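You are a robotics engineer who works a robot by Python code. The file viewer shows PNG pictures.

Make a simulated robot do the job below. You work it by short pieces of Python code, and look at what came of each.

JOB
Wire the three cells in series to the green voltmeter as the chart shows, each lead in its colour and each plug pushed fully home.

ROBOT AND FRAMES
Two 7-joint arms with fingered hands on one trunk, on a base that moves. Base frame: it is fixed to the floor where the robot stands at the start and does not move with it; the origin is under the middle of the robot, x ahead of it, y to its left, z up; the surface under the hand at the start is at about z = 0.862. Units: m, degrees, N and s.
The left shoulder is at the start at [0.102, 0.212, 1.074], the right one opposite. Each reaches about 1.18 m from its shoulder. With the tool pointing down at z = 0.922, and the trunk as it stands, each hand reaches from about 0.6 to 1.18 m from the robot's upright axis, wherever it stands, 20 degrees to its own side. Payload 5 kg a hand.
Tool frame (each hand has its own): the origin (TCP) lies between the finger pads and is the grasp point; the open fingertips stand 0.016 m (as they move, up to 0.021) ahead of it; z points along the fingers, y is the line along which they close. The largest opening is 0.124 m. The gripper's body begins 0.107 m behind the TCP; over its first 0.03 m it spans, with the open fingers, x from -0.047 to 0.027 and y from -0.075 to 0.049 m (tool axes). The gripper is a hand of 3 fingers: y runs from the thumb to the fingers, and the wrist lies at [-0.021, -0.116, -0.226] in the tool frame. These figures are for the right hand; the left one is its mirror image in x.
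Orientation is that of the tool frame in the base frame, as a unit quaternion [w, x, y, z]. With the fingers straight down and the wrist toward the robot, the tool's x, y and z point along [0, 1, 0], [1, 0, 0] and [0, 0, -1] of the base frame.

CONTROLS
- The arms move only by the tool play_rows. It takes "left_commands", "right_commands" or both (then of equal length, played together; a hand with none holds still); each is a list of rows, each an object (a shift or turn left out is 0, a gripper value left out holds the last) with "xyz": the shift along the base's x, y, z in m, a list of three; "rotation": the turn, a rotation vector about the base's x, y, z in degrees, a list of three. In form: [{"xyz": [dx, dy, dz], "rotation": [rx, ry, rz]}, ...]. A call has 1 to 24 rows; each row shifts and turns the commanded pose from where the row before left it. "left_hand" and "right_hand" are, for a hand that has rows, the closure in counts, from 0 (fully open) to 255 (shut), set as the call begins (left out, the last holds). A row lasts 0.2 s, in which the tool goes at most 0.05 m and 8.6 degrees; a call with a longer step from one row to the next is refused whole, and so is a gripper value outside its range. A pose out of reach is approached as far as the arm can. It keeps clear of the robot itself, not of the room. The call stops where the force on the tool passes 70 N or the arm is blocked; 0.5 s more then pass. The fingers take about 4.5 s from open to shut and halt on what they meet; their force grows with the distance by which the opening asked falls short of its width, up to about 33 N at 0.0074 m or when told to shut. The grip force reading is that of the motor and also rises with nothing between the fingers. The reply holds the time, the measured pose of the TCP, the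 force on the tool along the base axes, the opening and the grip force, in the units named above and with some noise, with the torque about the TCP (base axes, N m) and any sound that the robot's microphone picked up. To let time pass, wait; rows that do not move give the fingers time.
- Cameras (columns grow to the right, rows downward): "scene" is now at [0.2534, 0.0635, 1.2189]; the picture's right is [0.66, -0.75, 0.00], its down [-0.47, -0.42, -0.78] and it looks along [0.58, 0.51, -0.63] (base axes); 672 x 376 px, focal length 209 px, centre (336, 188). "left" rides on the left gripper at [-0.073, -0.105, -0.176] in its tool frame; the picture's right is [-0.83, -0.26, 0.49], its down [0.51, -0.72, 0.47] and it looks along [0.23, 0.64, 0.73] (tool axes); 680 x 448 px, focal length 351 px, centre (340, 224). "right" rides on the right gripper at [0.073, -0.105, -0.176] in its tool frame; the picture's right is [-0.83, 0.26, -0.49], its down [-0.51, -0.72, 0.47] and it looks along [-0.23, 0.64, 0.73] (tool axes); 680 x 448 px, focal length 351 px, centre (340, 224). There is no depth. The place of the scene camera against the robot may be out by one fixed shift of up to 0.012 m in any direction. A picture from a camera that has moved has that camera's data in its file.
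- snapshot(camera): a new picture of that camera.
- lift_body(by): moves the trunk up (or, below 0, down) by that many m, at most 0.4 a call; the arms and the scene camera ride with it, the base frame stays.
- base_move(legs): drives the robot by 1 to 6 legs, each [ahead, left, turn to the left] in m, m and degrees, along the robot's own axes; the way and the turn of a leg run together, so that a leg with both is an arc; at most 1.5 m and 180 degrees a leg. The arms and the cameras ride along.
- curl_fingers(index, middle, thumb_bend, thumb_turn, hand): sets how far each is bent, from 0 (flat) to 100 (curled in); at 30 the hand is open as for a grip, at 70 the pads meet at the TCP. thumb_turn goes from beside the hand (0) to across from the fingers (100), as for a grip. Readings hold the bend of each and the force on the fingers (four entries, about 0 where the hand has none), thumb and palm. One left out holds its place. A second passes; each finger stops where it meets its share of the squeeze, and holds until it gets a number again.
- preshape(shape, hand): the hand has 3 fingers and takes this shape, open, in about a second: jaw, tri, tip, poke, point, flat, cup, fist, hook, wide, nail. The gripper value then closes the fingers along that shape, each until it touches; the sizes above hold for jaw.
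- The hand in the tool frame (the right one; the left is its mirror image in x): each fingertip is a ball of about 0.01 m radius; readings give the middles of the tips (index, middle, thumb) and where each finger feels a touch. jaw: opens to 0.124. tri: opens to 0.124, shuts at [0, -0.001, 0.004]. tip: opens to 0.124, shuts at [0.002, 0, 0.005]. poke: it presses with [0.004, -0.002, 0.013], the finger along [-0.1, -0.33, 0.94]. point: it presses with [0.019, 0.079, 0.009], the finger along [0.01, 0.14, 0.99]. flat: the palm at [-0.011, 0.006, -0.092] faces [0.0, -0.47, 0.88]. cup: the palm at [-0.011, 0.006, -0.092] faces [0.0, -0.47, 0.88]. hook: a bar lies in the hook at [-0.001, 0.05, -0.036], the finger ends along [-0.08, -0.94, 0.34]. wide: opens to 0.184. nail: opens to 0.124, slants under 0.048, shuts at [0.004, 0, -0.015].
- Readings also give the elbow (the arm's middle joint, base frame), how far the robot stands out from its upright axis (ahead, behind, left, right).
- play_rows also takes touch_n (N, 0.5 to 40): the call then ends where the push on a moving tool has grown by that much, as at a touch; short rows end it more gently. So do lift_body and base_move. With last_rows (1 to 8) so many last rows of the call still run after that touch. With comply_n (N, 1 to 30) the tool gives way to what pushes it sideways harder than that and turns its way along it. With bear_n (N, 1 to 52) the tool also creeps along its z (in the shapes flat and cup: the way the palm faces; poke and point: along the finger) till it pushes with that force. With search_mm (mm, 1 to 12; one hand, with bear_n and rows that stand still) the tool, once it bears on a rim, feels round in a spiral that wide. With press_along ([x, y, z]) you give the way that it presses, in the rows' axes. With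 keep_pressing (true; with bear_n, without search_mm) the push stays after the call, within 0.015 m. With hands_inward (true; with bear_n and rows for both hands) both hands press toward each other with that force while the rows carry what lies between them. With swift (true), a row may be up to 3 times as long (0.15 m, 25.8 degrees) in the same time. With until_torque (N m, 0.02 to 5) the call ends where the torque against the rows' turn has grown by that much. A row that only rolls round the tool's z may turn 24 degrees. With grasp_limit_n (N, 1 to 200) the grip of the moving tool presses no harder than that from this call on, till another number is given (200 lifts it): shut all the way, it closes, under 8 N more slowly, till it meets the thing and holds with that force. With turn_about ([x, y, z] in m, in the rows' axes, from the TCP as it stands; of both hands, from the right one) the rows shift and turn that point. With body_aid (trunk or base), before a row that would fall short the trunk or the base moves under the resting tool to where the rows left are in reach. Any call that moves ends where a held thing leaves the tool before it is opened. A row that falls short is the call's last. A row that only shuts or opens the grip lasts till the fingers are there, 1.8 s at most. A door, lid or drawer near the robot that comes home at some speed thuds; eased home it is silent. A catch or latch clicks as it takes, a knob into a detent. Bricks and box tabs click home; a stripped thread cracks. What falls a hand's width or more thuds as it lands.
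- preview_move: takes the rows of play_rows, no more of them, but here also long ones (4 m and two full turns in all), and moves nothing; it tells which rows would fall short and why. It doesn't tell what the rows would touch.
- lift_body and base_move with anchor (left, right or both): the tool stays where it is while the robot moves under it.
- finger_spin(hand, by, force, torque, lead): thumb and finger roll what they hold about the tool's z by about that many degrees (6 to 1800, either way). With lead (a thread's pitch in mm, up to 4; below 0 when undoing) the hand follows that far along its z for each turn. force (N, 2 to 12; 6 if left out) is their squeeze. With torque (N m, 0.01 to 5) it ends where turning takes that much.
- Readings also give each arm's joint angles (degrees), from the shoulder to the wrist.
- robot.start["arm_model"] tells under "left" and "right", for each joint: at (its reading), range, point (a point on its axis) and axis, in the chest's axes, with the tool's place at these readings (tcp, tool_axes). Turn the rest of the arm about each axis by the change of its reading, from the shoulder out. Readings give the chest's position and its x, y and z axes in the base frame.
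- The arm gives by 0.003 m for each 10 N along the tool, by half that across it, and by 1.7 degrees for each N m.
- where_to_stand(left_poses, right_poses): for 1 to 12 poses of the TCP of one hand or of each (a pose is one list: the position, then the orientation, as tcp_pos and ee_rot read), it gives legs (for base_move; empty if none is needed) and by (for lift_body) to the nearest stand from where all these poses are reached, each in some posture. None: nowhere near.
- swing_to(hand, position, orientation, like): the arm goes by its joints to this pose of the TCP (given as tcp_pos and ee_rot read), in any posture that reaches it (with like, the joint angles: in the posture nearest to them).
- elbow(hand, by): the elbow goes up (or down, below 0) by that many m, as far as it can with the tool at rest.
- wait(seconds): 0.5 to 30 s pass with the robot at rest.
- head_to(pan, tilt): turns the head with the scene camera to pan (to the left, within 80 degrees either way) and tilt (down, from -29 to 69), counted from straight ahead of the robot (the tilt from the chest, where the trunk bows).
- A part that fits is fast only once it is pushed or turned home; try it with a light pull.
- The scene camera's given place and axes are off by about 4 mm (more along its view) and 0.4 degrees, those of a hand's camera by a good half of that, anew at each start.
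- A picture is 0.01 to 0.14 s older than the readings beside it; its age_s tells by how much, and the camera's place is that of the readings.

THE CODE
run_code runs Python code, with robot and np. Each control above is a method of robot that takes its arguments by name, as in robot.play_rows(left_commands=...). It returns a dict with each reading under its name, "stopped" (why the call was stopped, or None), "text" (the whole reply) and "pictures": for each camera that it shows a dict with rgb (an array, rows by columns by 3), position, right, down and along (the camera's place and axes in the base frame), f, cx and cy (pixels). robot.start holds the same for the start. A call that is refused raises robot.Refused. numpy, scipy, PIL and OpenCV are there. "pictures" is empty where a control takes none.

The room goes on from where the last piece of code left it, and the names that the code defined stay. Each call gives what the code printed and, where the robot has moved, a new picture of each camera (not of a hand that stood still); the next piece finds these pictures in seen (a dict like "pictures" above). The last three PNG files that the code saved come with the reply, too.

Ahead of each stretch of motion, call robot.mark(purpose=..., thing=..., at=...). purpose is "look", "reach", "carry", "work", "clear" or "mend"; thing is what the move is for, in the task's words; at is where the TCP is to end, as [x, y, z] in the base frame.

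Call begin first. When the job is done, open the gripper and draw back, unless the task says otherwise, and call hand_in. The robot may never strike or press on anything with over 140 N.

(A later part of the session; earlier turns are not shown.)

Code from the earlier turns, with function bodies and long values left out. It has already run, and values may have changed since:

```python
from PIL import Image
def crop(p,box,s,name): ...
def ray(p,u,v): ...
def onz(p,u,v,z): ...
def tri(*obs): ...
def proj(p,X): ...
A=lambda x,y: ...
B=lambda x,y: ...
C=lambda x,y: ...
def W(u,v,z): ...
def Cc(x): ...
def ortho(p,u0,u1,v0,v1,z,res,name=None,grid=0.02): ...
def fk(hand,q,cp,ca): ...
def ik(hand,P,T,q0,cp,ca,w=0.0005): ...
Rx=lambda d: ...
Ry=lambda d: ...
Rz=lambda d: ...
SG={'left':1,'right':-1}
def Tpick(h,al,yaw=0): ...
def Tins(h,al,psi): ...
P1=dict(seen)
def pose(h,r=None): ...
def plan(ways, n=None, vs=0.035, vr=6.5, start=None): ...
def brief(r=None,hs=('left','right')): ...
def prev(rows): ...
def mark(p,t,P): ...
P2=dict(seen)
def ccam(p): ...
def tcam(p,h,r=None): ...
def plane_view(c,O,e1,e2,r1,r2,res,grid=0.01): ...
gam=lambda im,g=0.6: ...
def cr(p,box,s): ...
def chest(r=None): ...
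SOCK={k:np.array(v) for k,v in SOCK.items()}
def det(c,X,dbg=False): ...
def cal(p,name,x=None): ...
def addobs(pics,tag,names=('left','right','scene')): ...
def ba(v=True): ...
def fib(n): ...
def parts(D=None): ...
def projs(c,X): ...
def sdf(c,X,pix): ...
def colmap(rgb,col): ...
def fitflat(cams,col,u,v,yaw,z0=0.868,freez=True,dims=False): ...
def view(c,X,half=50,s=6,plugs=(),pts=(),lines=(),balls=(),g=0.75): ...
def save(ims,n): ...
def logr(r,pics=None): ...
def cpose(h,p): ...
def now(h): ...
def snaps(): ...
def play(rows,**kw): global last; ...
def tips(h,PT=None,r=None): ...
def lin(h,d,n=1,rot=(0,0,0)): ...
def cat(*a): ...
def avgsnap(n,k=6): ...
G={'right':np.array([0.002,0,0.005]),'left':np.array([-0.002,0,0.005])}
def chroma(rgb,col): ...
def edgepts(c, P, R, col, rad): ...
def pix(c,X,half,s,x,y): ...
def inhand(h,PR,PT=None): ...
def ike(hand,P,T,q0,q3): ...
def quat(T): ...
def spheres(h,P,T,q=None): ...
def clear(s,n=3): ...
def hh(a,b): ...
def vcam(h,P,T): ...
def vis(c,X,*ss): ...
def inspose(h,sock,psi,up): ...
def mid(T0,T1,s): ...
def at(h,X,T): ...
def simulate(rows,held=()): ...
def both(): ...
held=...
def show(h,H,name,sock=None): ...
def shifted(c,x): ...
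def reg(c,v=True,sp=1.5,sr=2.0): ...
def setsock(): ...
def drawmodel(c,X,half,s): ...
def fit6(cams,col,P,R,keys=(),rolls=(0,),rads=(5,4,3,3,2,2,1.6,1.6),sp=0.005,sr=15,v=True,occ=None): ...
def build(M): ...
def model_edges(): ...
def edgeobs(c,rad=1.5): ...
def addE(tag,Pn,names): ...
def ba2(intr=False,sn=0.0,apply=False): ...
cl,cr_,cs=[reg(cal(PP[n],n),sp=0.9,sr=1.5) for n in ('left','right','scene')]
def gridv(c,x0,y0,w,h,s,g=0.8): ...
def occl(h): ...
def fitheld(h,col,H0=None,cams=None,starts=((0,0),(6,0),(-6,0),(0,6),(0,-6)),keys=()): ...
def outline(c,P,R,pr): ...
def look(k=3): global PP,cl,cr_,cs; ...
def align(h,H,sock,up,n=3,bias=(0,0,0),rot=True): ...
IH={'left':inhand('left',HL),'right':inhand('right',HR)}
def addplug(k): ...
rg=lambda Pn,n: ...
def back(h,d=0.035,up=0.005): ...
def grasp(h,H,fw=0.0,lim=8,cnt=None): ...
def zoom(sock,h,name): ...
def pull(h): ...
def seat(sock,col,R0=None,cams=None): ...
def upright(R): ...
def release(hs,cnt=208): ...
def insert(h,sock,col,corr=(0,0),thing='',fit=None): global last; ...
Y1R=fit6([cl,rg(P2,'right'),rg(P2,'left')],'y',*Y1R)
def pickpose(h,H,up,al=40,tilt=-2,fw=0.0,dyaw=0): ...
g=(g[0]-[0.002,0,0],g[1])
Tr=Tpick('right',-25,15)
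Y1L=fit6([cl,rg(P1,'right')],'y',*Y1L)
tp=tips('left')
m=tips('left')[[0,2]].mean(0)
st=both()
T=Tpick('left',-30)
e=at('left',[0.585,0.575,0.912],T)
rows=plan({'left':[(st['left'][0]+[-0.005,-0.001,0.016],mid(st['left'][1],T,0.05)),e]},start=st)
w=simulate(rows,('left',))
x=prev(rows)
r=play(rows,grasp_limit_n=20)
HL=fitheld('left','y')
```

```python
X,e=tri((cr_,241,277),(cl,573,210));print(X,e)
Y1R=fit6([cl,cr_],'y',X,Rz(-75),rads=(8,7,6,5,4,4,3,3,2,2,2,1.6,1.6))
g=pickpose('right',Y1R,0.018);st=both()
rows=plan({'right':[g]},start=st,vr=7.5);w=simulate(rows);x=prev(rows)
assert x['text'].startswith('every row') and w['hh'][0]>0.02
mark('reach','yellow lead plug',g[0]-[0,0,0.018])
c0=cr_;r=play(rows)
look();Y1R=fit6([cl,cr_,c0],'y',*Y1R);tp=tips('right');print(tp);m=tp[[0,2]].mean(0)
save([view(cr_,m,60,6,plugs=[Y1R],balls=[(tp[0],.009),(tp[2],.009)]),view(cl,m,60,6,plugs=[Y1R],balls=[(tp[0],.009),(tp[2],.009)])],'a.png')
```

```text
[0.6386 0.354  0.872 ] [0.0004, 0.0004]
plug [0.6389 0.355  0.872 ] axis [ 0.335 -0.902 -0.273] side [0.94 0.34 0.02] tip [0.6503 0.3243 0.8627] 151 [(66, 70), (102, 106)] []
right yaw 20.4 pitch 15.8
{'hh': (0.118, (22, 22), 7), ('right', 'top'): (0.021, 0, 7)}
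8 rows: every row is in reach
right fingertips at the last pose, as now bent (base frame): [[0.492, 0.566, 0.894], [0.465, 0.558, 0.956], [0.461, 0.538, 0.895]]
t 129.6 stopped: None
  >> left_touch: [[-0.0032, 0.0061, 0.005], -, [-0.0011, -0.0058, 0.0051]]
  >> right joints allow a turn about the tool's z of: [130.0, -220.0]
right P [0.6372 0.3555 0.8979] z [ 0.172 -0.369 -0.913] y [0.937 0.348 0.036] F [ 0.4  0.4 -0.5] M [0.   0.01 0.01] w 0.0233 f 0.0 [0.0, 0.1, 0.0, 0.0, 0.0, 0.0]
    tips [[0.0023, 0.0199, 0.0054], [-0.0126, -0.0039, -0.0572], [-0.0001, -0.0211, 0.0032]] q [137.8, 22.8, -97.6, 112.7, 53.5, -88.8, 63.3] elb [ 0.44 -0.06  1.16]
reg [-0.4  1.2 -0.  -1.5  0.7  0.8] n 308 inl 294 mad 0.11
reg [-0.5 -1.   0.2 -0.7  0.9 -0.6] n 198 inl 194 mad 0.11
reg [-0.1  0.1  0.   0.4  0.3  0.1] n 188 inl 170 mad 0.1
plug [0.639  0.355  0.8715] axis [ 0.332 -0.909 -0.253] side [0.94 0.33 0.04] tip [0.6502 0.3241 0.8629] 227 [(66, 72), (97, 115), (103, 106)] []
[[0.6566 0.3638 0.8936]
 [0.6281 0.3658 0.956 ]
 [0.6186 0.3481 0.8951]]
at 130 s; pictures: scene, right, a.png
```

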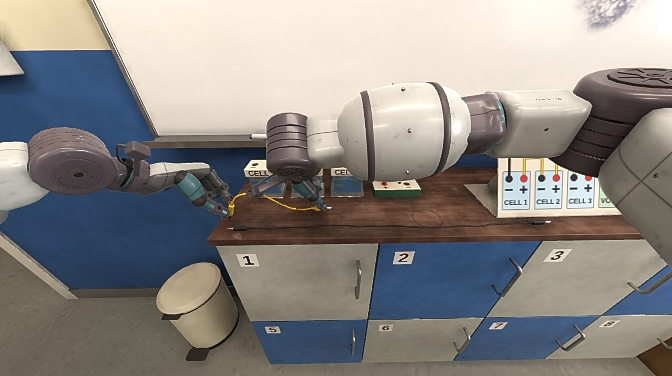

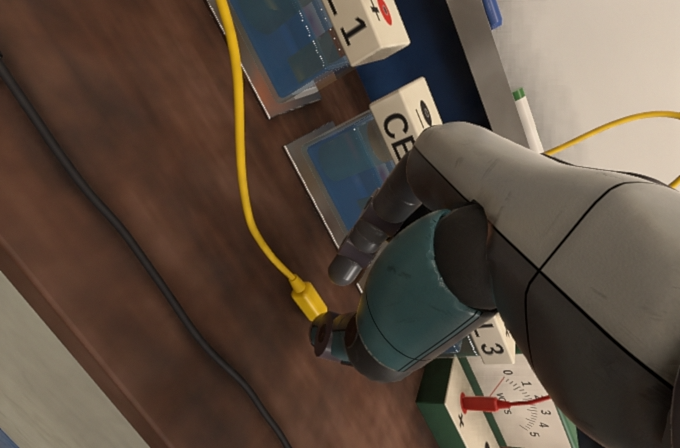

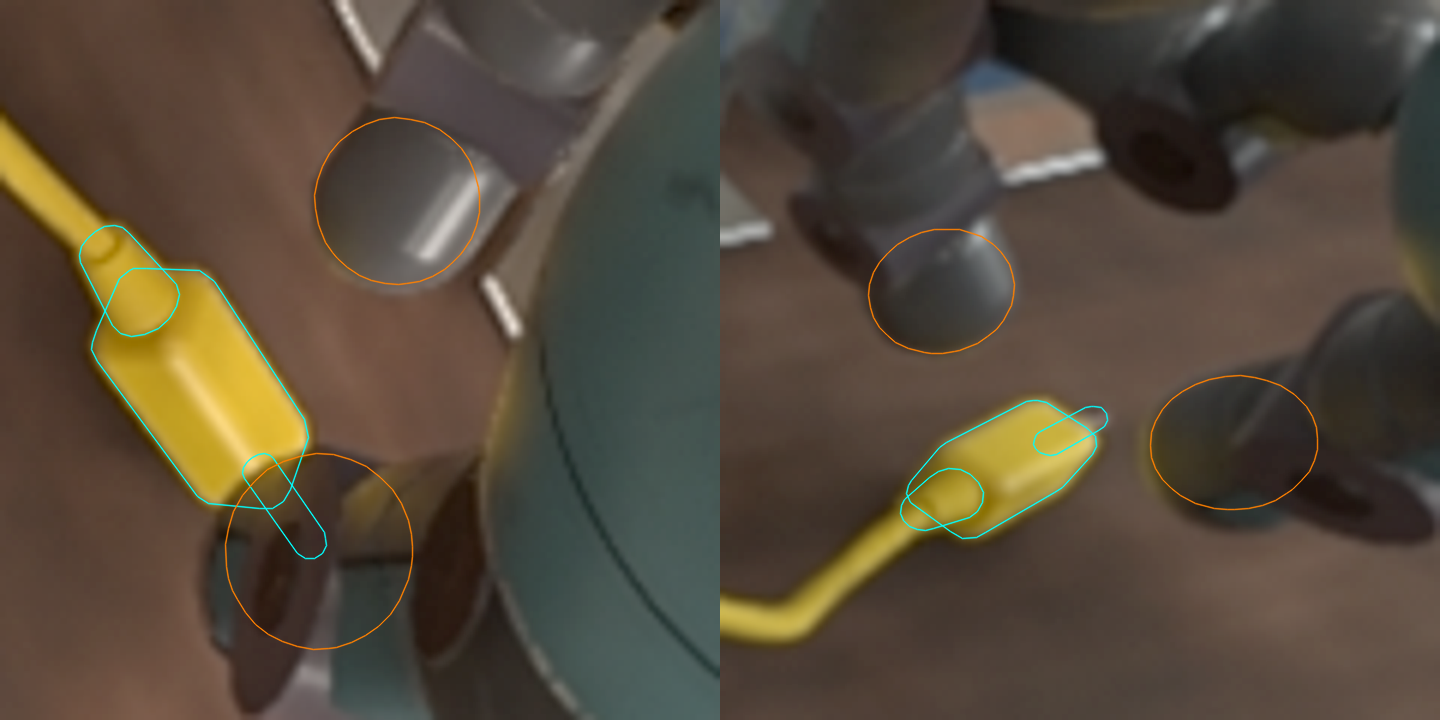

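```python
r=grasp('right',Y1R)
look();HR=fitheld('right','y',H0=Y1R,starts=((0,0),));IH['right']=inhand('right',HR);print(IH['right'])
m=tips('right')[[0,2]].mean(0);save([view(cr_,m,50,7,plugs=[HR]),view(cl,m,50,7,plugs=[HR])],'c.png')
assert 0.005<r['right_grip_width']<0.013 and r['right_finger forces'][4]>4
st=both();a=inspose('left','c1+',72,0.008);b=inspose('right',[0.69,0.40,0.968],62,0)
rows=plan({'left':[(st['left'][0]+[0,-0.003,0.012],mid(st['left'][1],a[1],0.05)),at('left',[0.665,0.525,1.0],mid(st['left'][1],a[1],0.7)),a],
           'right':[(st['right'][0]+[-0.002,0.003,0.025],mid(st['right'][1],b[1],0.05)),at('right',[0.655,0.385,0.99],mid(st['right'][1],b[1],0.7)),b]},start=st,vs=0.025,vr=7)
w=simulate(rows,('left','right'));x=prev(rows)
assert x['text'].startswith('every row') and all(v[0]>0.004 for k,v in w.items())
mark('carry','yellow lead',a[0]);r=play(rows,grasp_limit_n=20)
look(5);HL=fitheld('left','y');show('left',HL,'a.png','c1+');zoom('c1+','left','b.png');print(SOCK['c1+']);IH['left']=inhand('left',HL)
HR=fitheld('right','y');IH['right']=inhand('right',HR);print(IH)
```

```text
d [ 0.0014 -0.0009 -0.0134]
t 132.2 stopped: stopped in row 10 (right hand): the force on the tool changed by as much as was asked; the commanded pose now lies on the row's line, as far along as the tool got
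  >> left_touch: [[-0.0027, 0.0058, 0.0058], -, [-0.0008, -0.006, 0.0054]]
  >> right_touch: [-, -, [0.0042, -0.0256, 0.0172]]
  >> right joints allow a turn about the tool's z of: [120.0, -220.0]
  >> stopped in row 10 (right hand): the force on the tool changed by as much as was asked; the commanded pose now lies on the row's line, as far along as the tool got
right P [0.638  0.3544 0.8805] z [ 0.17  -0.369 -0.914] y [0.936 0.35  0.033] F [-0.6  0.4  0.9] M [0.01 0.05 0.02] w 0.0215 f 0.0 [0.0, 0.0, 0.0, 0.0, 1.3, 0.0]
    tips [[0.0023, 0.0199, 0.0054], [-0.0126, -0.0039, -0.0572], [0.0002, -0.022, 0.0042]] q [136.2, 22.9, -98.2, 112.7, 51.8, -88.3, 63.8] elb [ 0.45 -0.06  1.15]
[[0.658  0.3627 0.8759]
 [0.6192 0.3466 0.8765]]
t 134.6 stopped: None
  >> left_mean force: [0.02, -0.03, -0.32]
  >> left_touch: [[-0.0017, 0.0059, 0.0045], -, [0.0001, -0.0055, 0.0041]]
  >> right_mean force: [0.69, -0.23, 2.43]
  >> right_touch: [[0.003, 0.0076, 0.0079], -, [0.0005, -0.0064, 0.0038]]
  >> right joints allow a turn about the tool's z of: [120.0, -220.0]
right P [0.6384 0.3546 0.8802] z [ 0.173 -0.366 -0.914] y [0.935 0.353 0.036] F [ 0.7 -0.5  3. ] M [-0.   -0.06  0.  ] w 0.0081 f 7.6 [9.6, 0.0, 0.0, 0.1, 7.2, 0.1]
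    tips [[0.0034, 0.0132, 0.005], [-0.0134, -0.0037, -0.07], [-0.0002, -0.0149, 0.0024]] q [136.2, 23.0, -98.2, 112.7, 51.5, -88.3, 63.9] elb [ 0.45 -0.06  1.14]
[[0.6516 0.362  0.8756]
 [0.6259 0.35   0.8784]]
reg [-0.6  0.9  0.1 -1.4  0.7  1. ] n 375 inl 364 mad 0.11
reg [-0.3 -1.3 -0.8 -1.2  1.5 -0.4] n 141 inl 136 mad 0.12
reg [ 0.2 -0.3  0.3 -1.8 -0.5  0.9] n 127 inl 98 mad 0.2
right plug [0.6384 0.3556 0.872 ] axis [ 0.382 -0.894 -0.234] side [ 0.92  0.4  -0.02] tip [0.6514 0.3252 0.864 ] 90 [(47, 71), (53, 117)] []
(array([ 0.0034, -0.0015,  0.0084]), array([[-0.7919,  0.0663, -0.607 ],
       [ 0.0357,  0.9974,  0.0624],
       [ 0.6096,  0.0277, -0.7922]]))
{('left', 'top'): (0.021, 30, 0), ('right', 'top'): (0.012, 30, 0), 'hh': (0.09, (12, 11), 14), ('left', 'c1'): (0.009, 30, 14), ('right', 'wc2+'): (0.021, 3, 14), ('right', 'c2'): (0.022, 30, 14)}
15 rows: every row is in reach
left fingertips at the last pose, as now bent (base frame): [[0.533, 0.734, 1.0], [0.478, 0.778, 1.037], [0.509, 0.72, 0.998]]
right fingertips at the last pose, as now bent (base frame): [[0.525, 0.606, 1.0], [0.501, 0.54, 1.034], [0.497, 0.607, 1.0]]
t 138.1 stopped: None
  >> left_touch: [[-0.0017, 0.0057, 0.0054], -, [-0.0007, -0.0044, 0.0048]]
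  >> right_touch: [[0.0021, 0.0055, 0.0058], -, [0.0001, -0.0055, 0.0038]]
  >> left joints allow a turn about the tool's z of: [20.0, -150.0]
  >> right joints allow a turn about the tool's z of: [70.0, -360.0]
left P [0.7382 0.5081 1.001 ] z [ 0.239 -0.735 -0.635] y [ 0.951  0.31  -0.001] F [ 0.2  0.6 -0.2] M [ 0.01 -0.01  0.07] w 0.0059 f 8.6 [8.5, 0.0, 0.0, 0.1, 8.5, 0.0]
    tips [[-0.0033, 0.0129, 0.0052], [0.0121, -0.003, -0.0712], [-0.0005, -0.0141, 0.0039]] q [138.3, 65.4, -97.6, 110.9, 68.5, -35.9, 95.5] elb [0.24 0.94 1.12]
right P [0.6877 0.3906 1.0008] z [ 0.345  0.711 -0.613] y [ 0.885 -0.464 -0.039] F [ 0.9 -0.3  0. ] M [-0.02  0.04  0.  ] w 0.008 f 8.7 [7.7, 0.0, 0.0, 0.0, 7.6, 0.1]
    tips [[0.0034, 0.0132, 0.005], [-0.0129, -0.0034, -0.0713], [-0.0002, -0.0149, 0.0024]] q [117.9, 34.7, -73.1, 118.8, 37.0, -75.2, 130.4] elb [ 0.41 -0.15  1.02]
reg [-1.3  0.9 -0.7 -0.7  0.   1.3] n 180 inl 175 mad 0.1
reg [-1.3 -0.5  0.3  0.4 -0.1 -1.4] n 194 inl 180 mad 0.13
reg [-0.4  0.   0.3 -0.   0.1 -0.1] n 413 inl 382 mad 0.11
left plug [0.7423 0.498  0.9999] axis [ 0.035  0.005 -0.999] side [-0.96 -0.27 -0.03] tip [0.7435 0.4981 0.966 ] 119 [(51, 117), (79, 111)] []
left plug [0.7423 0.498  0.9999] axis [ 0.034  0.005 -0.999] side [-0.96 -0.28 -0.03] tip [0.7435 0.4981 0.966 ] 119 [(51, 117), (78, 111)] []
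left plug [0.7423 0.498  0.9999] axis [ 0.035  0.006 -0.999] side [-0.96 -0.27 -0.04] tip [0.7435 0.4982 0.966 ] 119 [(51, 117), (79, 111)] []
[0.7424 0.4979 0.9575]
right plug [0.6913 0.3968 0.9992] axis [-0.022 -0.012 -1.   ] side [ 0.93 -0.36 -0.02] tip [0.6905 0.3964 0.9652] 126 [(110, 148), (35, 119)] []
right plug [0.6913 0.3968 0.9992] axis [-0.022 -0.011 -1.   ] side [ 0.93 -0.36 -0.02] tip [0.6905 0.3964 0.9652] 126 [(111, 149), (35, 119)] []
right plug [0.6913 0.3968 0.9992] axis [-0.022 -0.012 -1.   ] side [ 0.93 -0.36 -0.02] tip [0.6905 0.3964 0.9652] 126 [(110, 148), (35, 119)] []
{'left': (array([-0.0047,  0.0003,  0.0086]), array([[ 0.7681,  0.0499,  0.6384],
       [ 0.0323, -0.9987,  0.0392],
       [ 0.6395, -0.0095, -0.7687]])), 'right': (array([ 0.0037, -0.0006,  0.0068]), array([[-0.8025,  0.0911, -0.5897],
       [ 0.0257,  0.9926,  0.1184],
       [ 0.5961,  0.0798, -0.7989]]))}
at 138 s; pictures: scene, right, left, c.png, a.png, b.png
```

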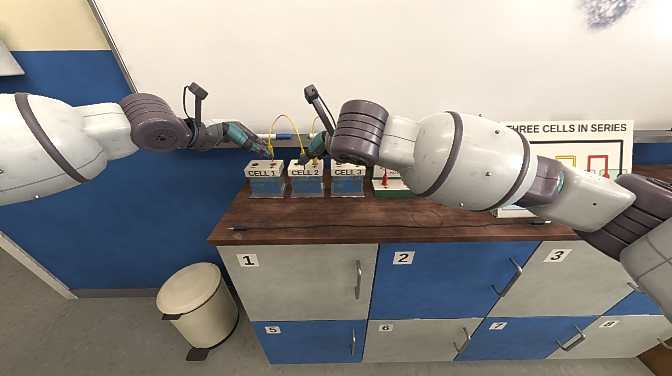

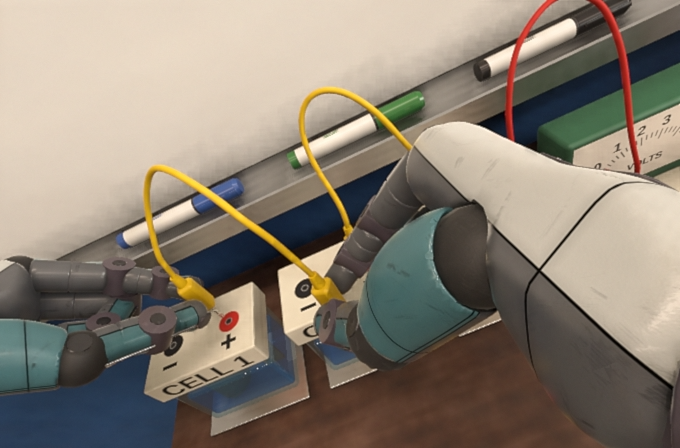

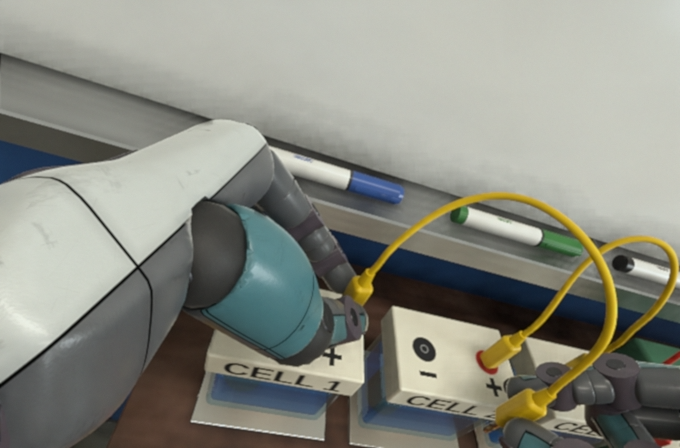

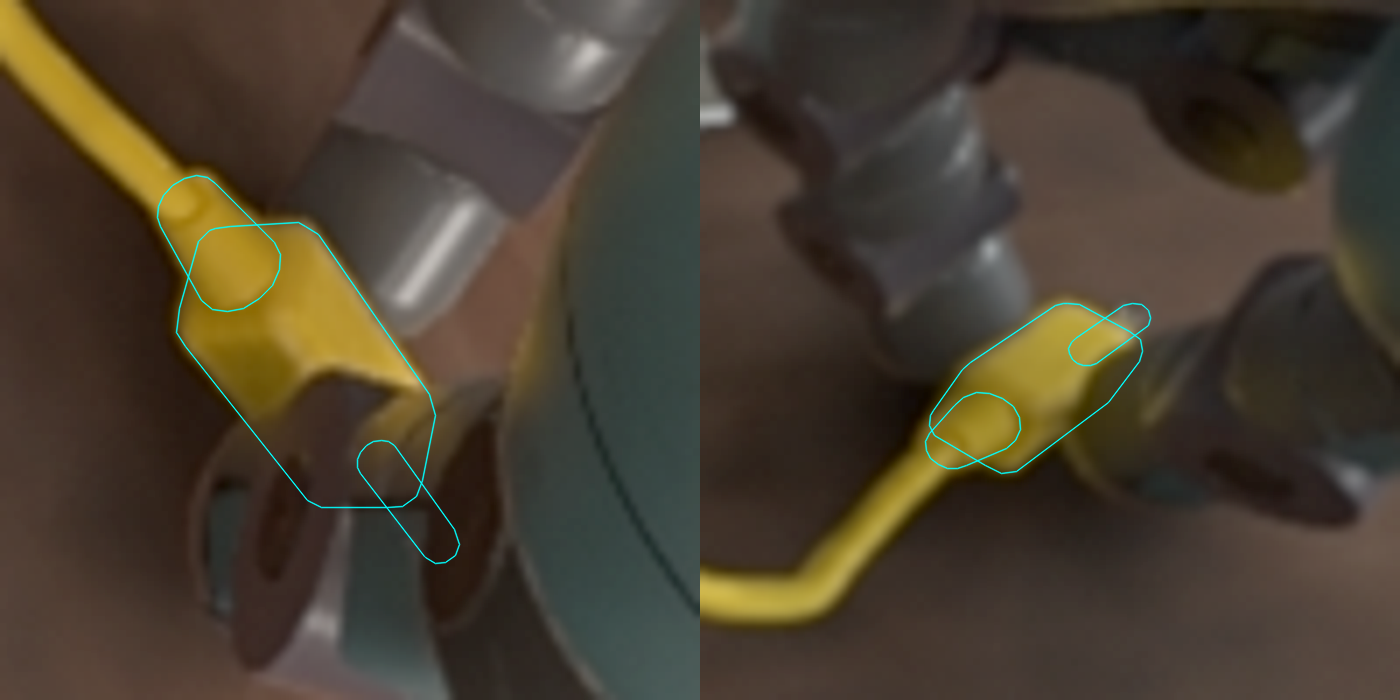

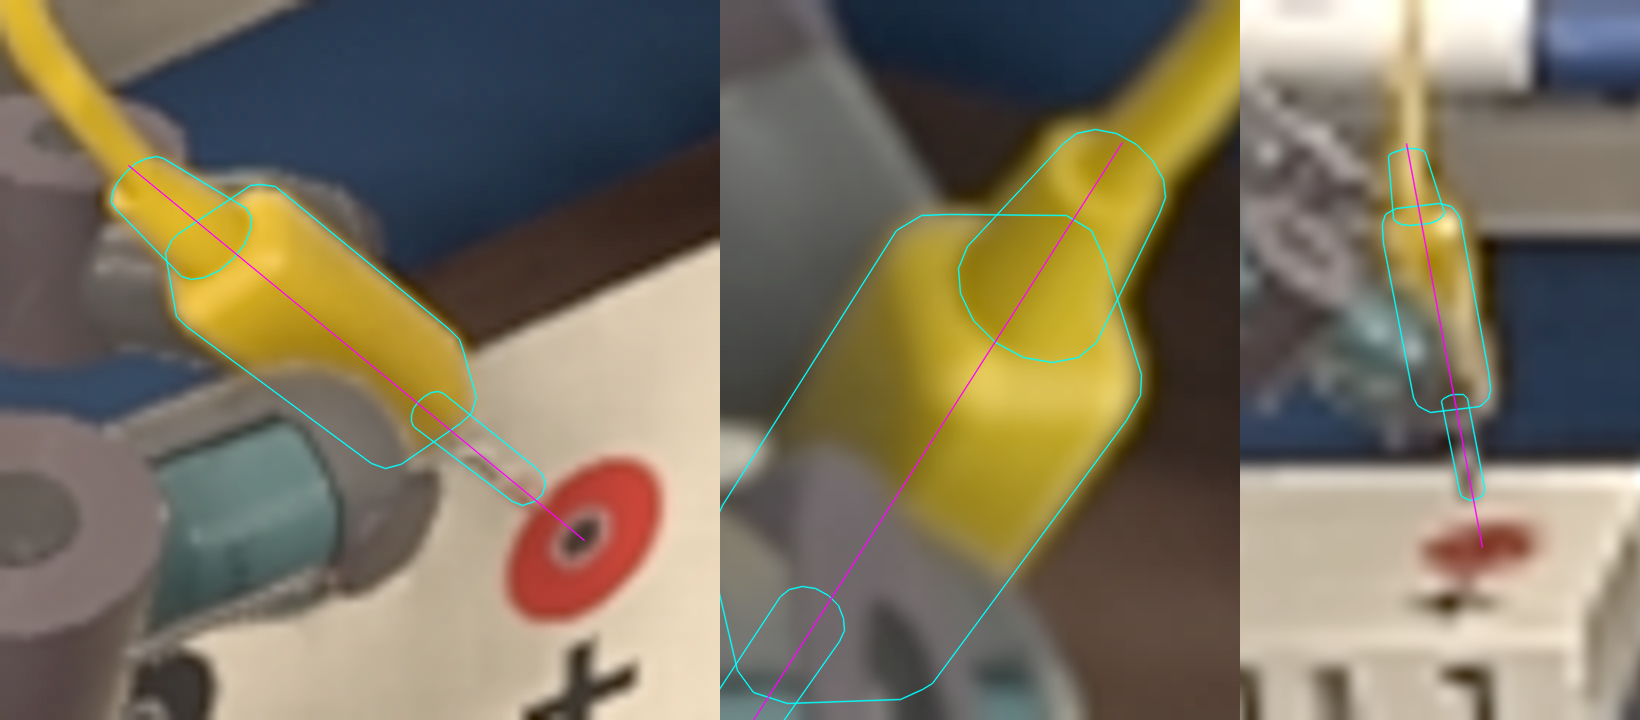

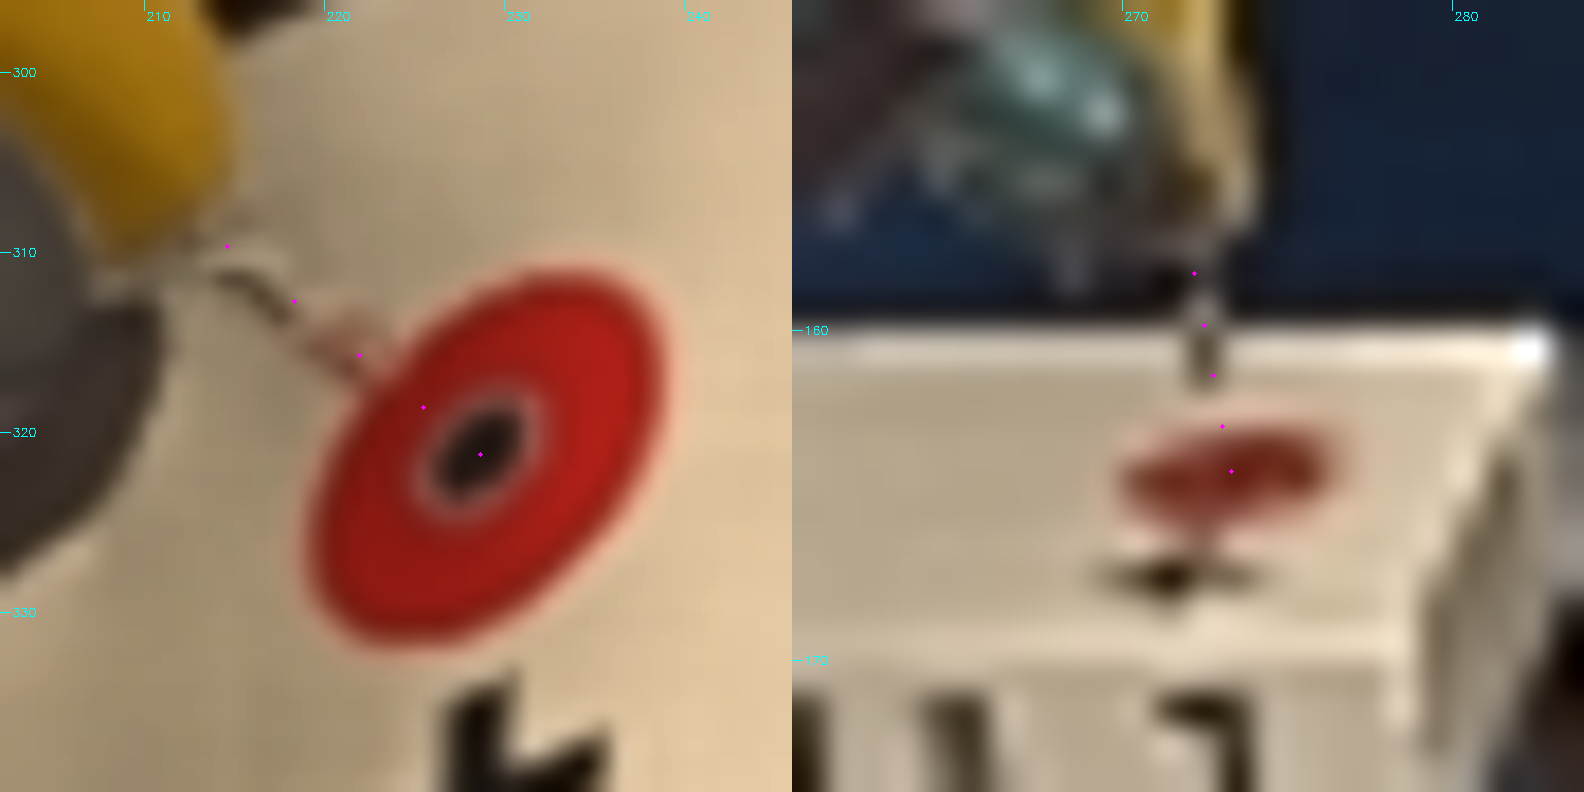

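```python
mark('work','yellow plug into cell 1 plus',now('left')[0]-[0,0,0.027])
r=play(lin('left',[-0.0002,0,-0.0055],2))
HL=insert('left','c1+','y',(0,0),'yellow plug into cell 1 plus')
```

```text
t 139.0 stopped: None
  >> left_touch: [[-0.0018, 0.0071, 0.0051], -, [-0.0007, -0.0049, 0.0043]]
  >> right_touch: [[0.002, 0.0059, 0.0045], -, [-0.0001, -0.0052, 0.0035]]
  >> left joints allow a turn about the tool's z of: [20.0, -150.0]
left P [0.7383 0.5083 0.9954] z [ 0.241 -0.734 -0.634] y [0.95  0.311 0.002] F [-0.2 -0.5 -0.4] M [-0.02 -0.02 -0.03] w 0.0059 f 9.5 [8.4, 0.1, 0.0, 0.1, 8.5, 0.0]
    tips [[-0.0033, 0.0129, 0.0052], [0.0121, -0.003, -0.0712], [-0.0005, -0.0141, 0.0039]] q [137.8, 65.5, -97.5, 110.9, 67.8, -35.6, 95.8] elb [0.23 0.94 1.11]
t 140.8 stopped: None
  >> left_mean force: [-0.45, 0.03, 0.28]
  >> left_touch: [[-0.0014, 0.0057, 0.0046], -, [-0.0008, -0.0046, 0.0052]]
  >> right_mean force: [-0.05, 0.03, -0.32]
  >> right_touch: [[0.003, 0.0059, 0.0045], -, [-0.0001, -0.0055, 0.0043]]
  >> left joints allow a turn about the tool's z of: [20.0, -150.0]
left P [0.7388 0.5089 0.9869] z [ 0.241 -0.734 -0.634] y [0.95  0.311 0.002] F [-0.6  0.6  1.5] M [-0.   -0.01 -0.02] w 0.0059 f 9.0 [8.7, 0.0, 0.0, 0.1, 9.0, 0.0]
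    tips [[-0.0033, 0.0129, 0.0052], [0.0121, -0.003, -0.0712], [-0.0005, -0.0141, 0.0039]] q [136.9, 65.6, -97.5, 111.0, 66.8, -35.0, 96.3] elb [0.23 0.94 1.11]
reg [ 0.7 -0.9 -0.8 -0.6 -0.7  0.8] n 168 inl 162 mad 0.11
reg [-1.6 -0.8  0.7  0.7  0.1 -1.2] n 164 inl 148 mad 0.11
reg [-0.4  0.   0.3 -0.   0.1  0. ] n 400 inl 364 mad 0.11
left plug [0.7425 0.4988 0.9865] axis [ 0.012 -0.004 -1.   ] side [-0.96 -0.27 -0.01] tip [0.7429 0.4986 0.9526] 116 [(58, 118), (76, 104)] []
depth 0.004934749767399604 0.0055936953630246755
t 144.6 stopped: None
  >> left_mean force: [-0.39, 1.13, 9.94]
  >> left_touch: [[-0.0052, 0.007, 0.0055], -, [-0.0027, -0.005, 0.0045]]
  >> right_mean force: [-0.12, -0.06, -0.11]
  >> right_touch: [[0.0021, 0.0058, 0.0043], -, [0.0001, -0.0065, 0.0036]]
  >> left joints allow a turn about the tool's z of: [20.0, -150.0]
  >> heard: snap
left P [0.7385 0.5092 0.9713] z [ 0.245 -0.738 -0.628] y [0.95  0.311 0.006] F [ 0.8  1.8 14.9] M [-0.04 -0.01 -0.03] w 0.0073 f 20.0 [21.4, 0.0, 0.0, 0.0, 20.5, 0.1]
    tips [[-0.0055, 0.013, 0.0061], [0.0121, -0.003, -0.0712], [-0.0027, -0.011, 0.0024]] q [134.8, 65.7, -97.2, 111.2, 64.3, -33.7, 97.7] elb [0.23 0.94 1.1 ]
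reg [ 0.4  0.4 -0.8  0.4 -1.1  1.2] n 158 inl 148 mad 0.12
reg [-1.2 -0.6  1.3  0.9 -0.2  0.1] n 114 inl 107 mad 0.17
reg [-0.4  0.1  0.4 -0.1  0.2 -0.2] n 336 inl 293 mad 0.15
left plug [0.7422 0.4985 0.9734] axis [ 0.016 -0.008 -1.   ] side [-0.99 -0.15 -0.01] tip [0.7428 0.4982 0.9395] 119 [(54, 121), (78, 102)] []
depth 0.0180340850148476
t 146.3 stopped: None
  >> left_mean force: [0.05, -1.21, -3.05]
  >> left_touch: [[-0.0022, 0.0068, 0.005], -, [-0.001, -0.0055, 0.0039]]
  >> right_mean force: [0.1, 0.02, -0.24]
  >> right_touch: [[0.0019, 0.0056, 0.0054], -, [0.0014, -0.0053, 0.0039]]
  >> left joints allow a turn about the tool's z of: [20.0, -150.0]
left P [0.7378 0.5082 0.9744] z [ 0.241 -0.733 -0.636] y [0.95  0.311 0.001] F [ 0.5 -2.  -3.3] M [ 0.01 -0.04 -0.01] w 0.0064 f 20.5 [18.0, 0.1, 0.0, 0.1, 17.4, 0.0]
    tips [[-0.0036, 0.0127, 0.0053], [0.0121, -0.003, -0.0712], [-0.0003, -0.0132, 0.0023]] q [135.1, 65.6, -96.8, 111.1, 65.3, -34.6, 96.8] elb [0.24 0.94 1.1 ]
reg [-0.1  0.4 -0.5 -0.7 -0.8  0.6] n 164 inl 159 mad 0.11
reg [-1.2 -1.3  1.6  0.2 -0.5  0.5] n 113 inl 106 mad 0.16
reg [-0.3 -0.   0.3 -0.1  0.1  0.1] n 346 inl 306 mad 0.17
left plug [0.7426 0.4985 0.9736] axis [-0.    -0.005 -1.   ] side [-0.99 -0.17  0.  ] tip [0.7426 0.4983 0.9396] 116 [(57, 119), (76, 102)] []
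depth after pull 0.01793219255029277
OK
at 146 s; pictures: scene, left, a.png
```

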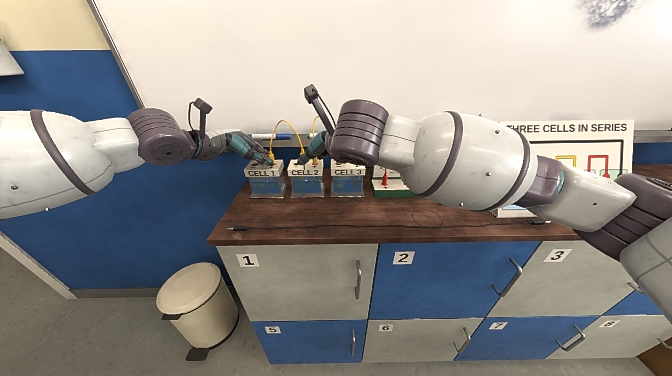

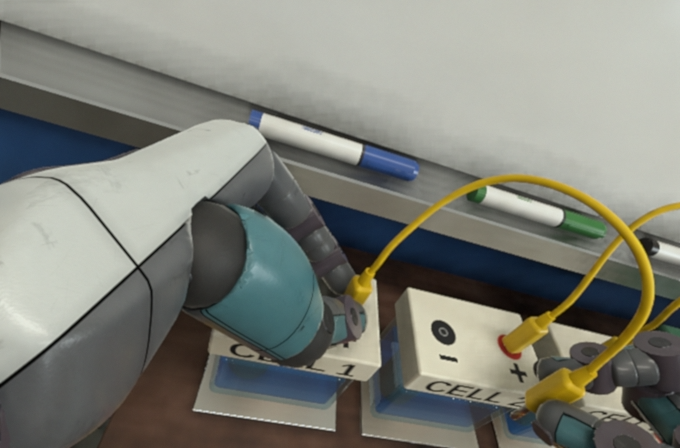

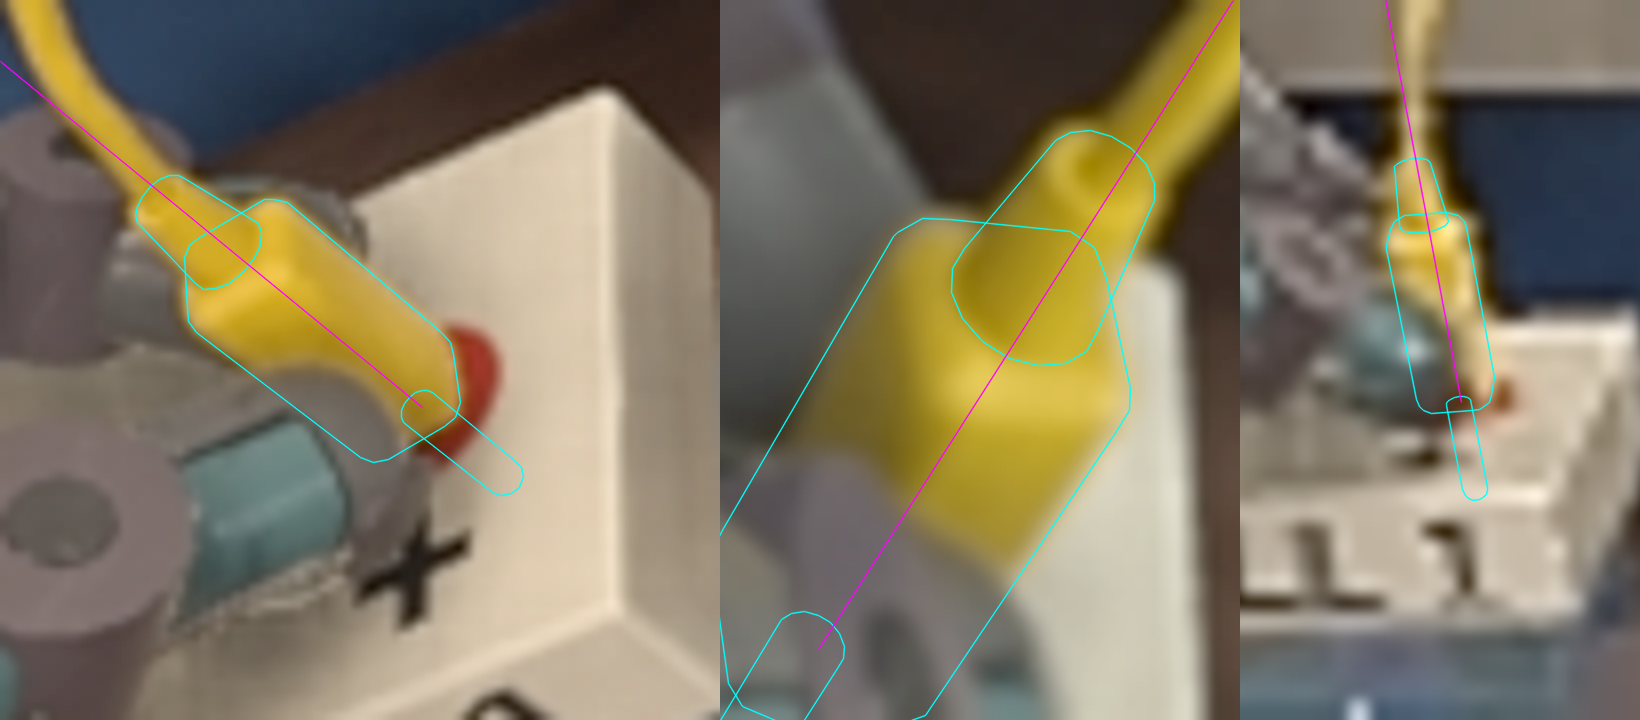

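```python
st=both();Tl=Tins('left',50,75);b=inspose('right','c2-',18,0.008);a=at('left',[0.66,0.56,0.965],Tl)
rows=plan({'left':[back('left'),at('left',[0.68,0.555,0.995],mid(st['left'][1],Tl,0.5)),a],
           'right':[(st['right'][0],mid(st['right'][1],b[1],0.1)),(b[0]+[-0.032,-0.003,0.003],mid(st['right'][1],b[1],0.9)),b]},start=st,vs=0.022,vr=7)
w=simulate(rows,('right',));x=prev(cat(rows,{**lin('right',[0,0,-0.035],2),**lin('left',[0,0,0],2)}))
print(vis(vcam('left',*a),SOCK['c2-']+[0,0,0.004],spheres('left',*a),spheres('right',b[0]-[0,0,0.005],b[1])))
assert x['text'].startswith('every row') and w['hh'][0]>0.02
mark('clear','yellow plug in cell 1 plus',back('left')[0]);release(['left'],208)
mark('carry','yellow lead plug',b[0]);r=play(rows)
look(6);HR=fitheld('right','y');show('right',HR,'a.png','c2-');zoom('c2-','right','b.png');print(SOCK['c2-']);H=held('right');print(H[0],H[1][:,0],H[0]+H[1][:,0]*.034)
```

```text
{('left', 'pc1+'): (0.0, 0, 0), ('left', 'wc1+'): (0.005, 0, 0), ('left', 'c1'): (0.016, 11, 0), ('right', 'c2'): (0.009, 30, 9), ('right', 'wc2+'): (0.002, 3, 9), ('right', 'pc2+'): (0.017, 1, 9), 'hh': (0.043, (22, 21), 9)}
12 rows: every row is in reach
left fingertips at the last pose, as now bent (base frame): [[0.438, 0.76, 0.967], [0.391, 0.801, 1.015], [0.415, 0.748, 0.966]]
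right fingertips at the last pose, as now bent (base frame): [[0.558, 0.644, 0.966], [0.493, 0.613, 0.999], [0.538, 0.664, 0.965]]
([500.0, 228.0], 0.003)
t 148.1 stopped: None
  >> right_touch: [[0.0017, 0.0063, 0.0053], -, [0.0002, -0.0058, 0.0035]]
  >> left joints allow a turn about the tool's z of: [20.0, -150.0]
left P [0.7378 0.5082 0.9745] z [ 0.241 -0.733 -0.636] y [0.95  0.311 0.001] F [ 0.1 -0.3  0.5] M [-0.01  0.    0.02] w 0.0225 f 0.1 [0.0, 0.1, 0.1, 0.0, 0.1, 0.1]
    tips [[-0.0016, 0.0212, 0.0063], [0.013, -0.0035, -0.0572], [-0.0005, -0.0223, 0.003]] q [135.0, 65.6, -96.7, 111.1, 65.2, -34.6, 96.9] elb [0.24 0.94 1.1 ]
t 150.6 stopped: None
  >> right_touch: [[0.0024, 0.0058, 0.0048], -, [0.0012, -0.0075, 0.0039]]
  >> left joints allow a turn about the tool's z of: [30.0, -150.0]
  >> right joints allow a turn about the tool's z of: [10.0, -360.0]
left P [0.657 0.565 0.968] z [ 0.164 -0.623 -0.765] y [ 0.967  0.256 -0.001] F [ 0.3 -0.1  0.3] M [-0.05  0.01 -0.03] w 0.0225 f 0.0 [0.0, 0.0, 0.0, 0.0, 0.0, 0.0]
    tips [[-0.0016, 0.0212, 0.0063], [0.013, -0.0035, -0.0572], [-0.0005, -0.0223, 0.003]] q [140.4, 74.9, -98.9, 118.9, 73.7, -43.2, 82.0] elb [0.16 0.97 1.11]
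right P [0.7364 0.4229 1.0023] z [ 0.76   0.259 -0.596] y [ 0.308 -0.951 -0.02 ] F [ 0.1  0.4 -0.2] M [ 0.02 -0.01  0.01] w 0.0082 f 9.4 [8.3, 0.0, 0.0, 0.1, 8.3, 0.1]
    tips [[0.0021, 0.0116, 0.0056], [-0.0129, -0.0034, -0.0713], [0.0003, -0.015, 0.0037]] q [124.9, 11.6, -82.5, 101.6, 28.6, -114.7, 162.5] elb [0.48 0.04 1.06]
reg [ 0.8  0.3  0.4  0.2 -0.8  0.9] n 295 inl 283 mad 0.11
reg [ 0.4  0.8  1.2  2.3 -0.7 -1. ] n 103 inl 93 mad 0.11
reg [-0.4  0.   0.1  0.6 -0.1 -0.3] n 252 inl 215 mad 0.2
right plug [0.7433 0.4269 1.002 ] axis [ 0.037  0.007 -0.999] side [ 0.37 -0.93  0.01] tip [0.7446 0.4272 0.968 ] 95 [(44, 125), (63, 116)] []
right plug [0.7432 0.427  1.002 ] axis [ 0.026  0.015 -1.   ] side [ 0.37 -0.93 -0.  ] tip [0.7441 0.4275 0.968 ] 95 [(43, 125), (64, 118)] []
right plug [0.7431 0.427  1.0019] axis [ 0.022  0.019 -1.   ] side [ 0.36 -0.93 -0.01] tip [0.7439 0.4277 0.9679] 94 [(43, 125), (64, 118)] []
[0.7431 0.4269 0.9575]
[0.7412 0.4259 1.0001] [ 0.0032 -0.0041 -1.    ] [0.7413 0.4257 0.9661]
at 151 s; pictures: scene, right, left, a.png, b.png
```

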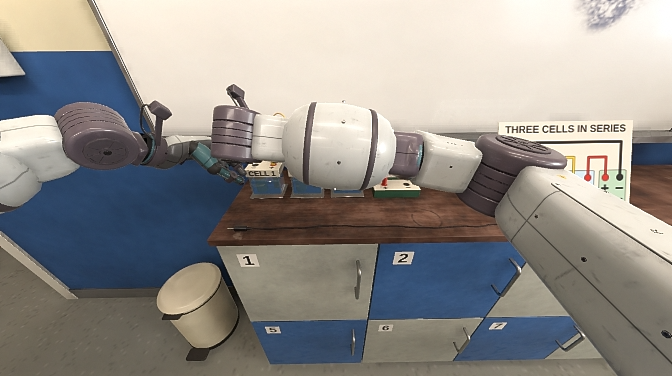

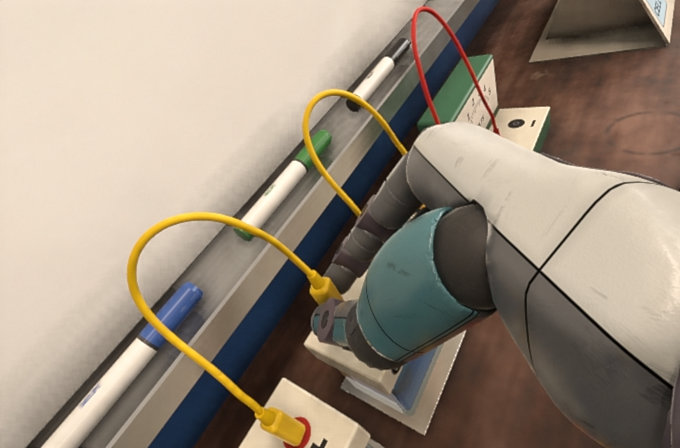

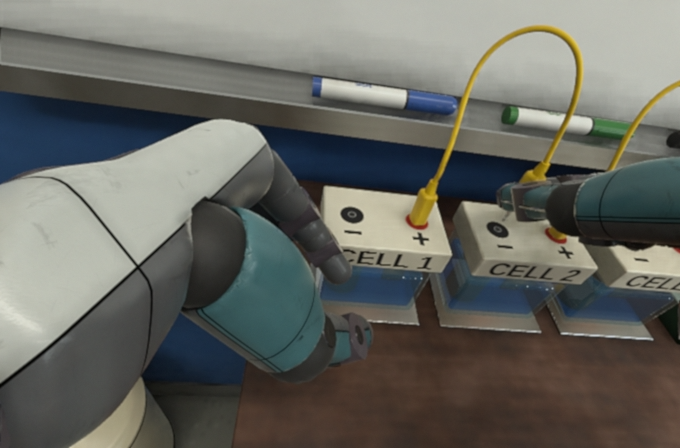

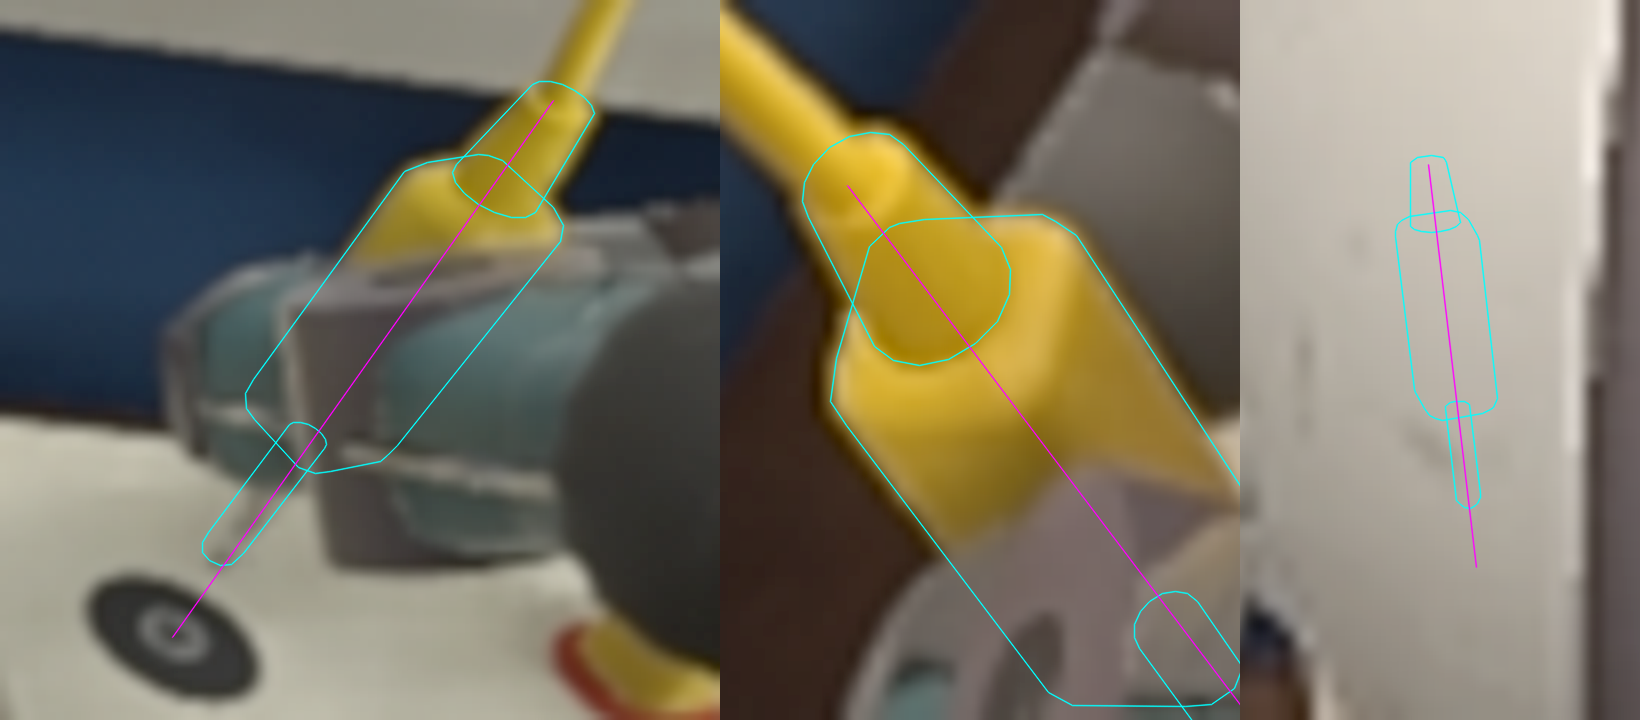

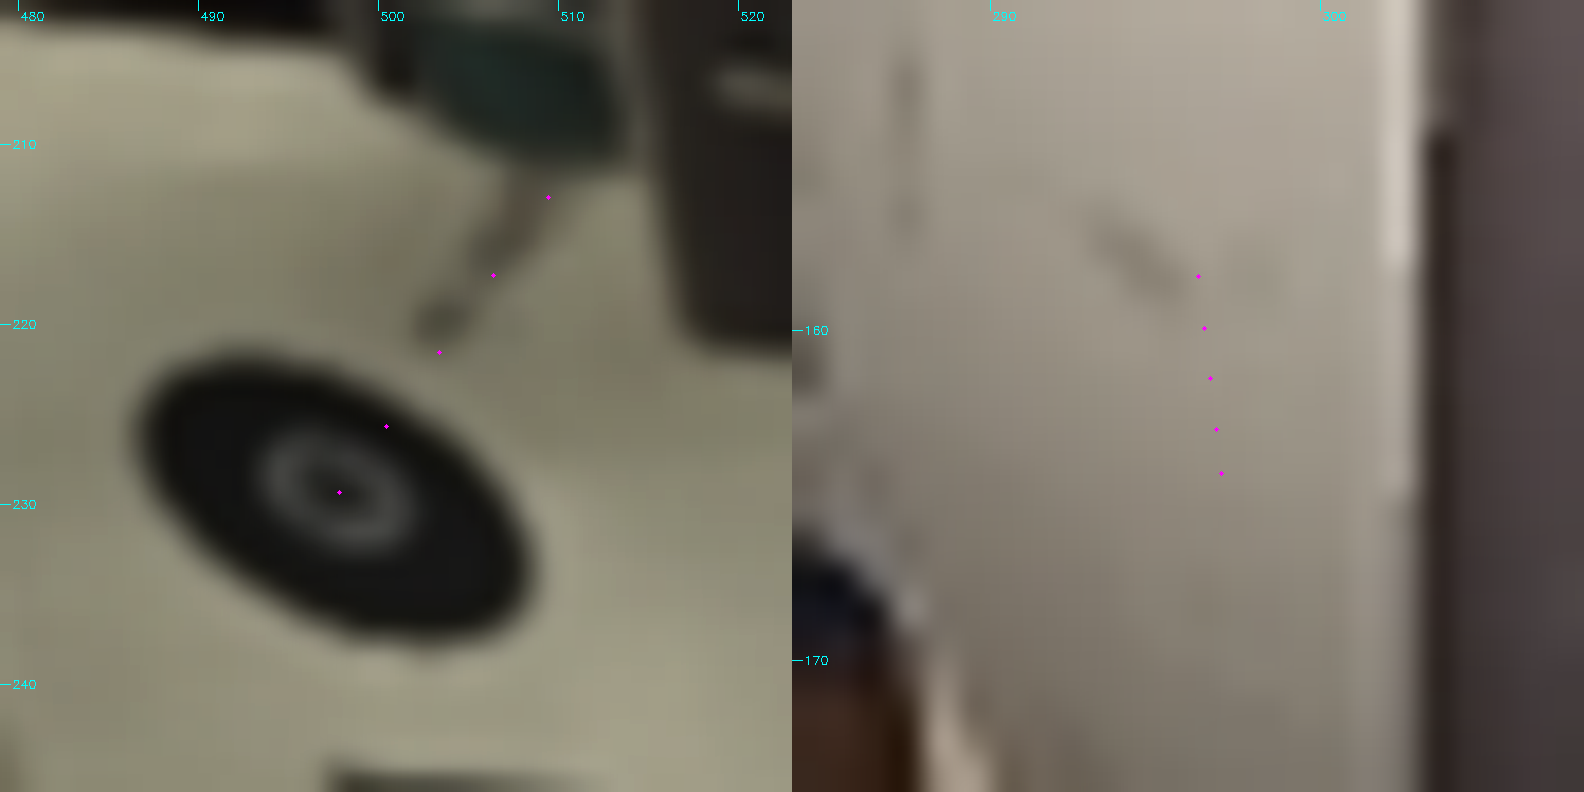

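```python
IH['right']=(inhand('right',HR)[0],IH['right'][1])
mark('work','yellow plug into cell 2 minus',now('right')[0]-[0,0,0.029])
r=play(lin('right',[-0.0005,-0.0004,-0.007],2))
look(6);HR=fitheld('right','y',starts=((0,0),));show('right',HR,'a.png','c2-');zoom('c2-','right','b.png');print(SOCK['c2-'])
```

```text
t 151.4 stopped: None
  >> right_touch: [[0.0032, 0.0045, 0.0053], -, [0.0006, -0.0071, 0.0032]]
  >> right joints allow a turn about the tool's z of: [10.0, -360.0]
right P [0.7362 0.4235 0.9946] z [ 0.76   0.261 -0.595] y [ 0.309 -0.951 -0.022] F [ 0.7 -0.1 -0.5] M [-0.01  0.    0.03] w 0.0082 f 8.8 [8.2, 0.1, 0.0, 0.0, 8.2, 0.0]
    tips [[0.0021, 0.0116, 0.0056], [-0.0129, -0.0034, -0.0713], [0.0003, -0.015, 0.0037]] q [124.3, 11.7, -82.7, 101.8, 28.1, -114.6, 162.8] elb [0.48 0.04 1.06]
reg [-0.  -0.1 -0.1 -1.6 -0.5  1.3] n 253 inl 237 mad 0.19
reg [ 0.7  0.1  1.2  0.7 -0.8  0.7] n 108 inl 103 mad 0.1
reg [ 0.1  0.1 -0.1  0.1  0.1  0.3] n 195 inl 149 mad 0.3
right plug [0.7433 0.4273 0.994 ] axis [-0.03   0.036 -0.999] side [ 0.4  -0.91 -0.04] tip [0.7423 0.4285 0.96  ] 93 [(36, 122), (66, 123)] []
[0.7431 0.4269 0.9575]
at 151 s; pictures: scene, right, a.png, b.png
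```

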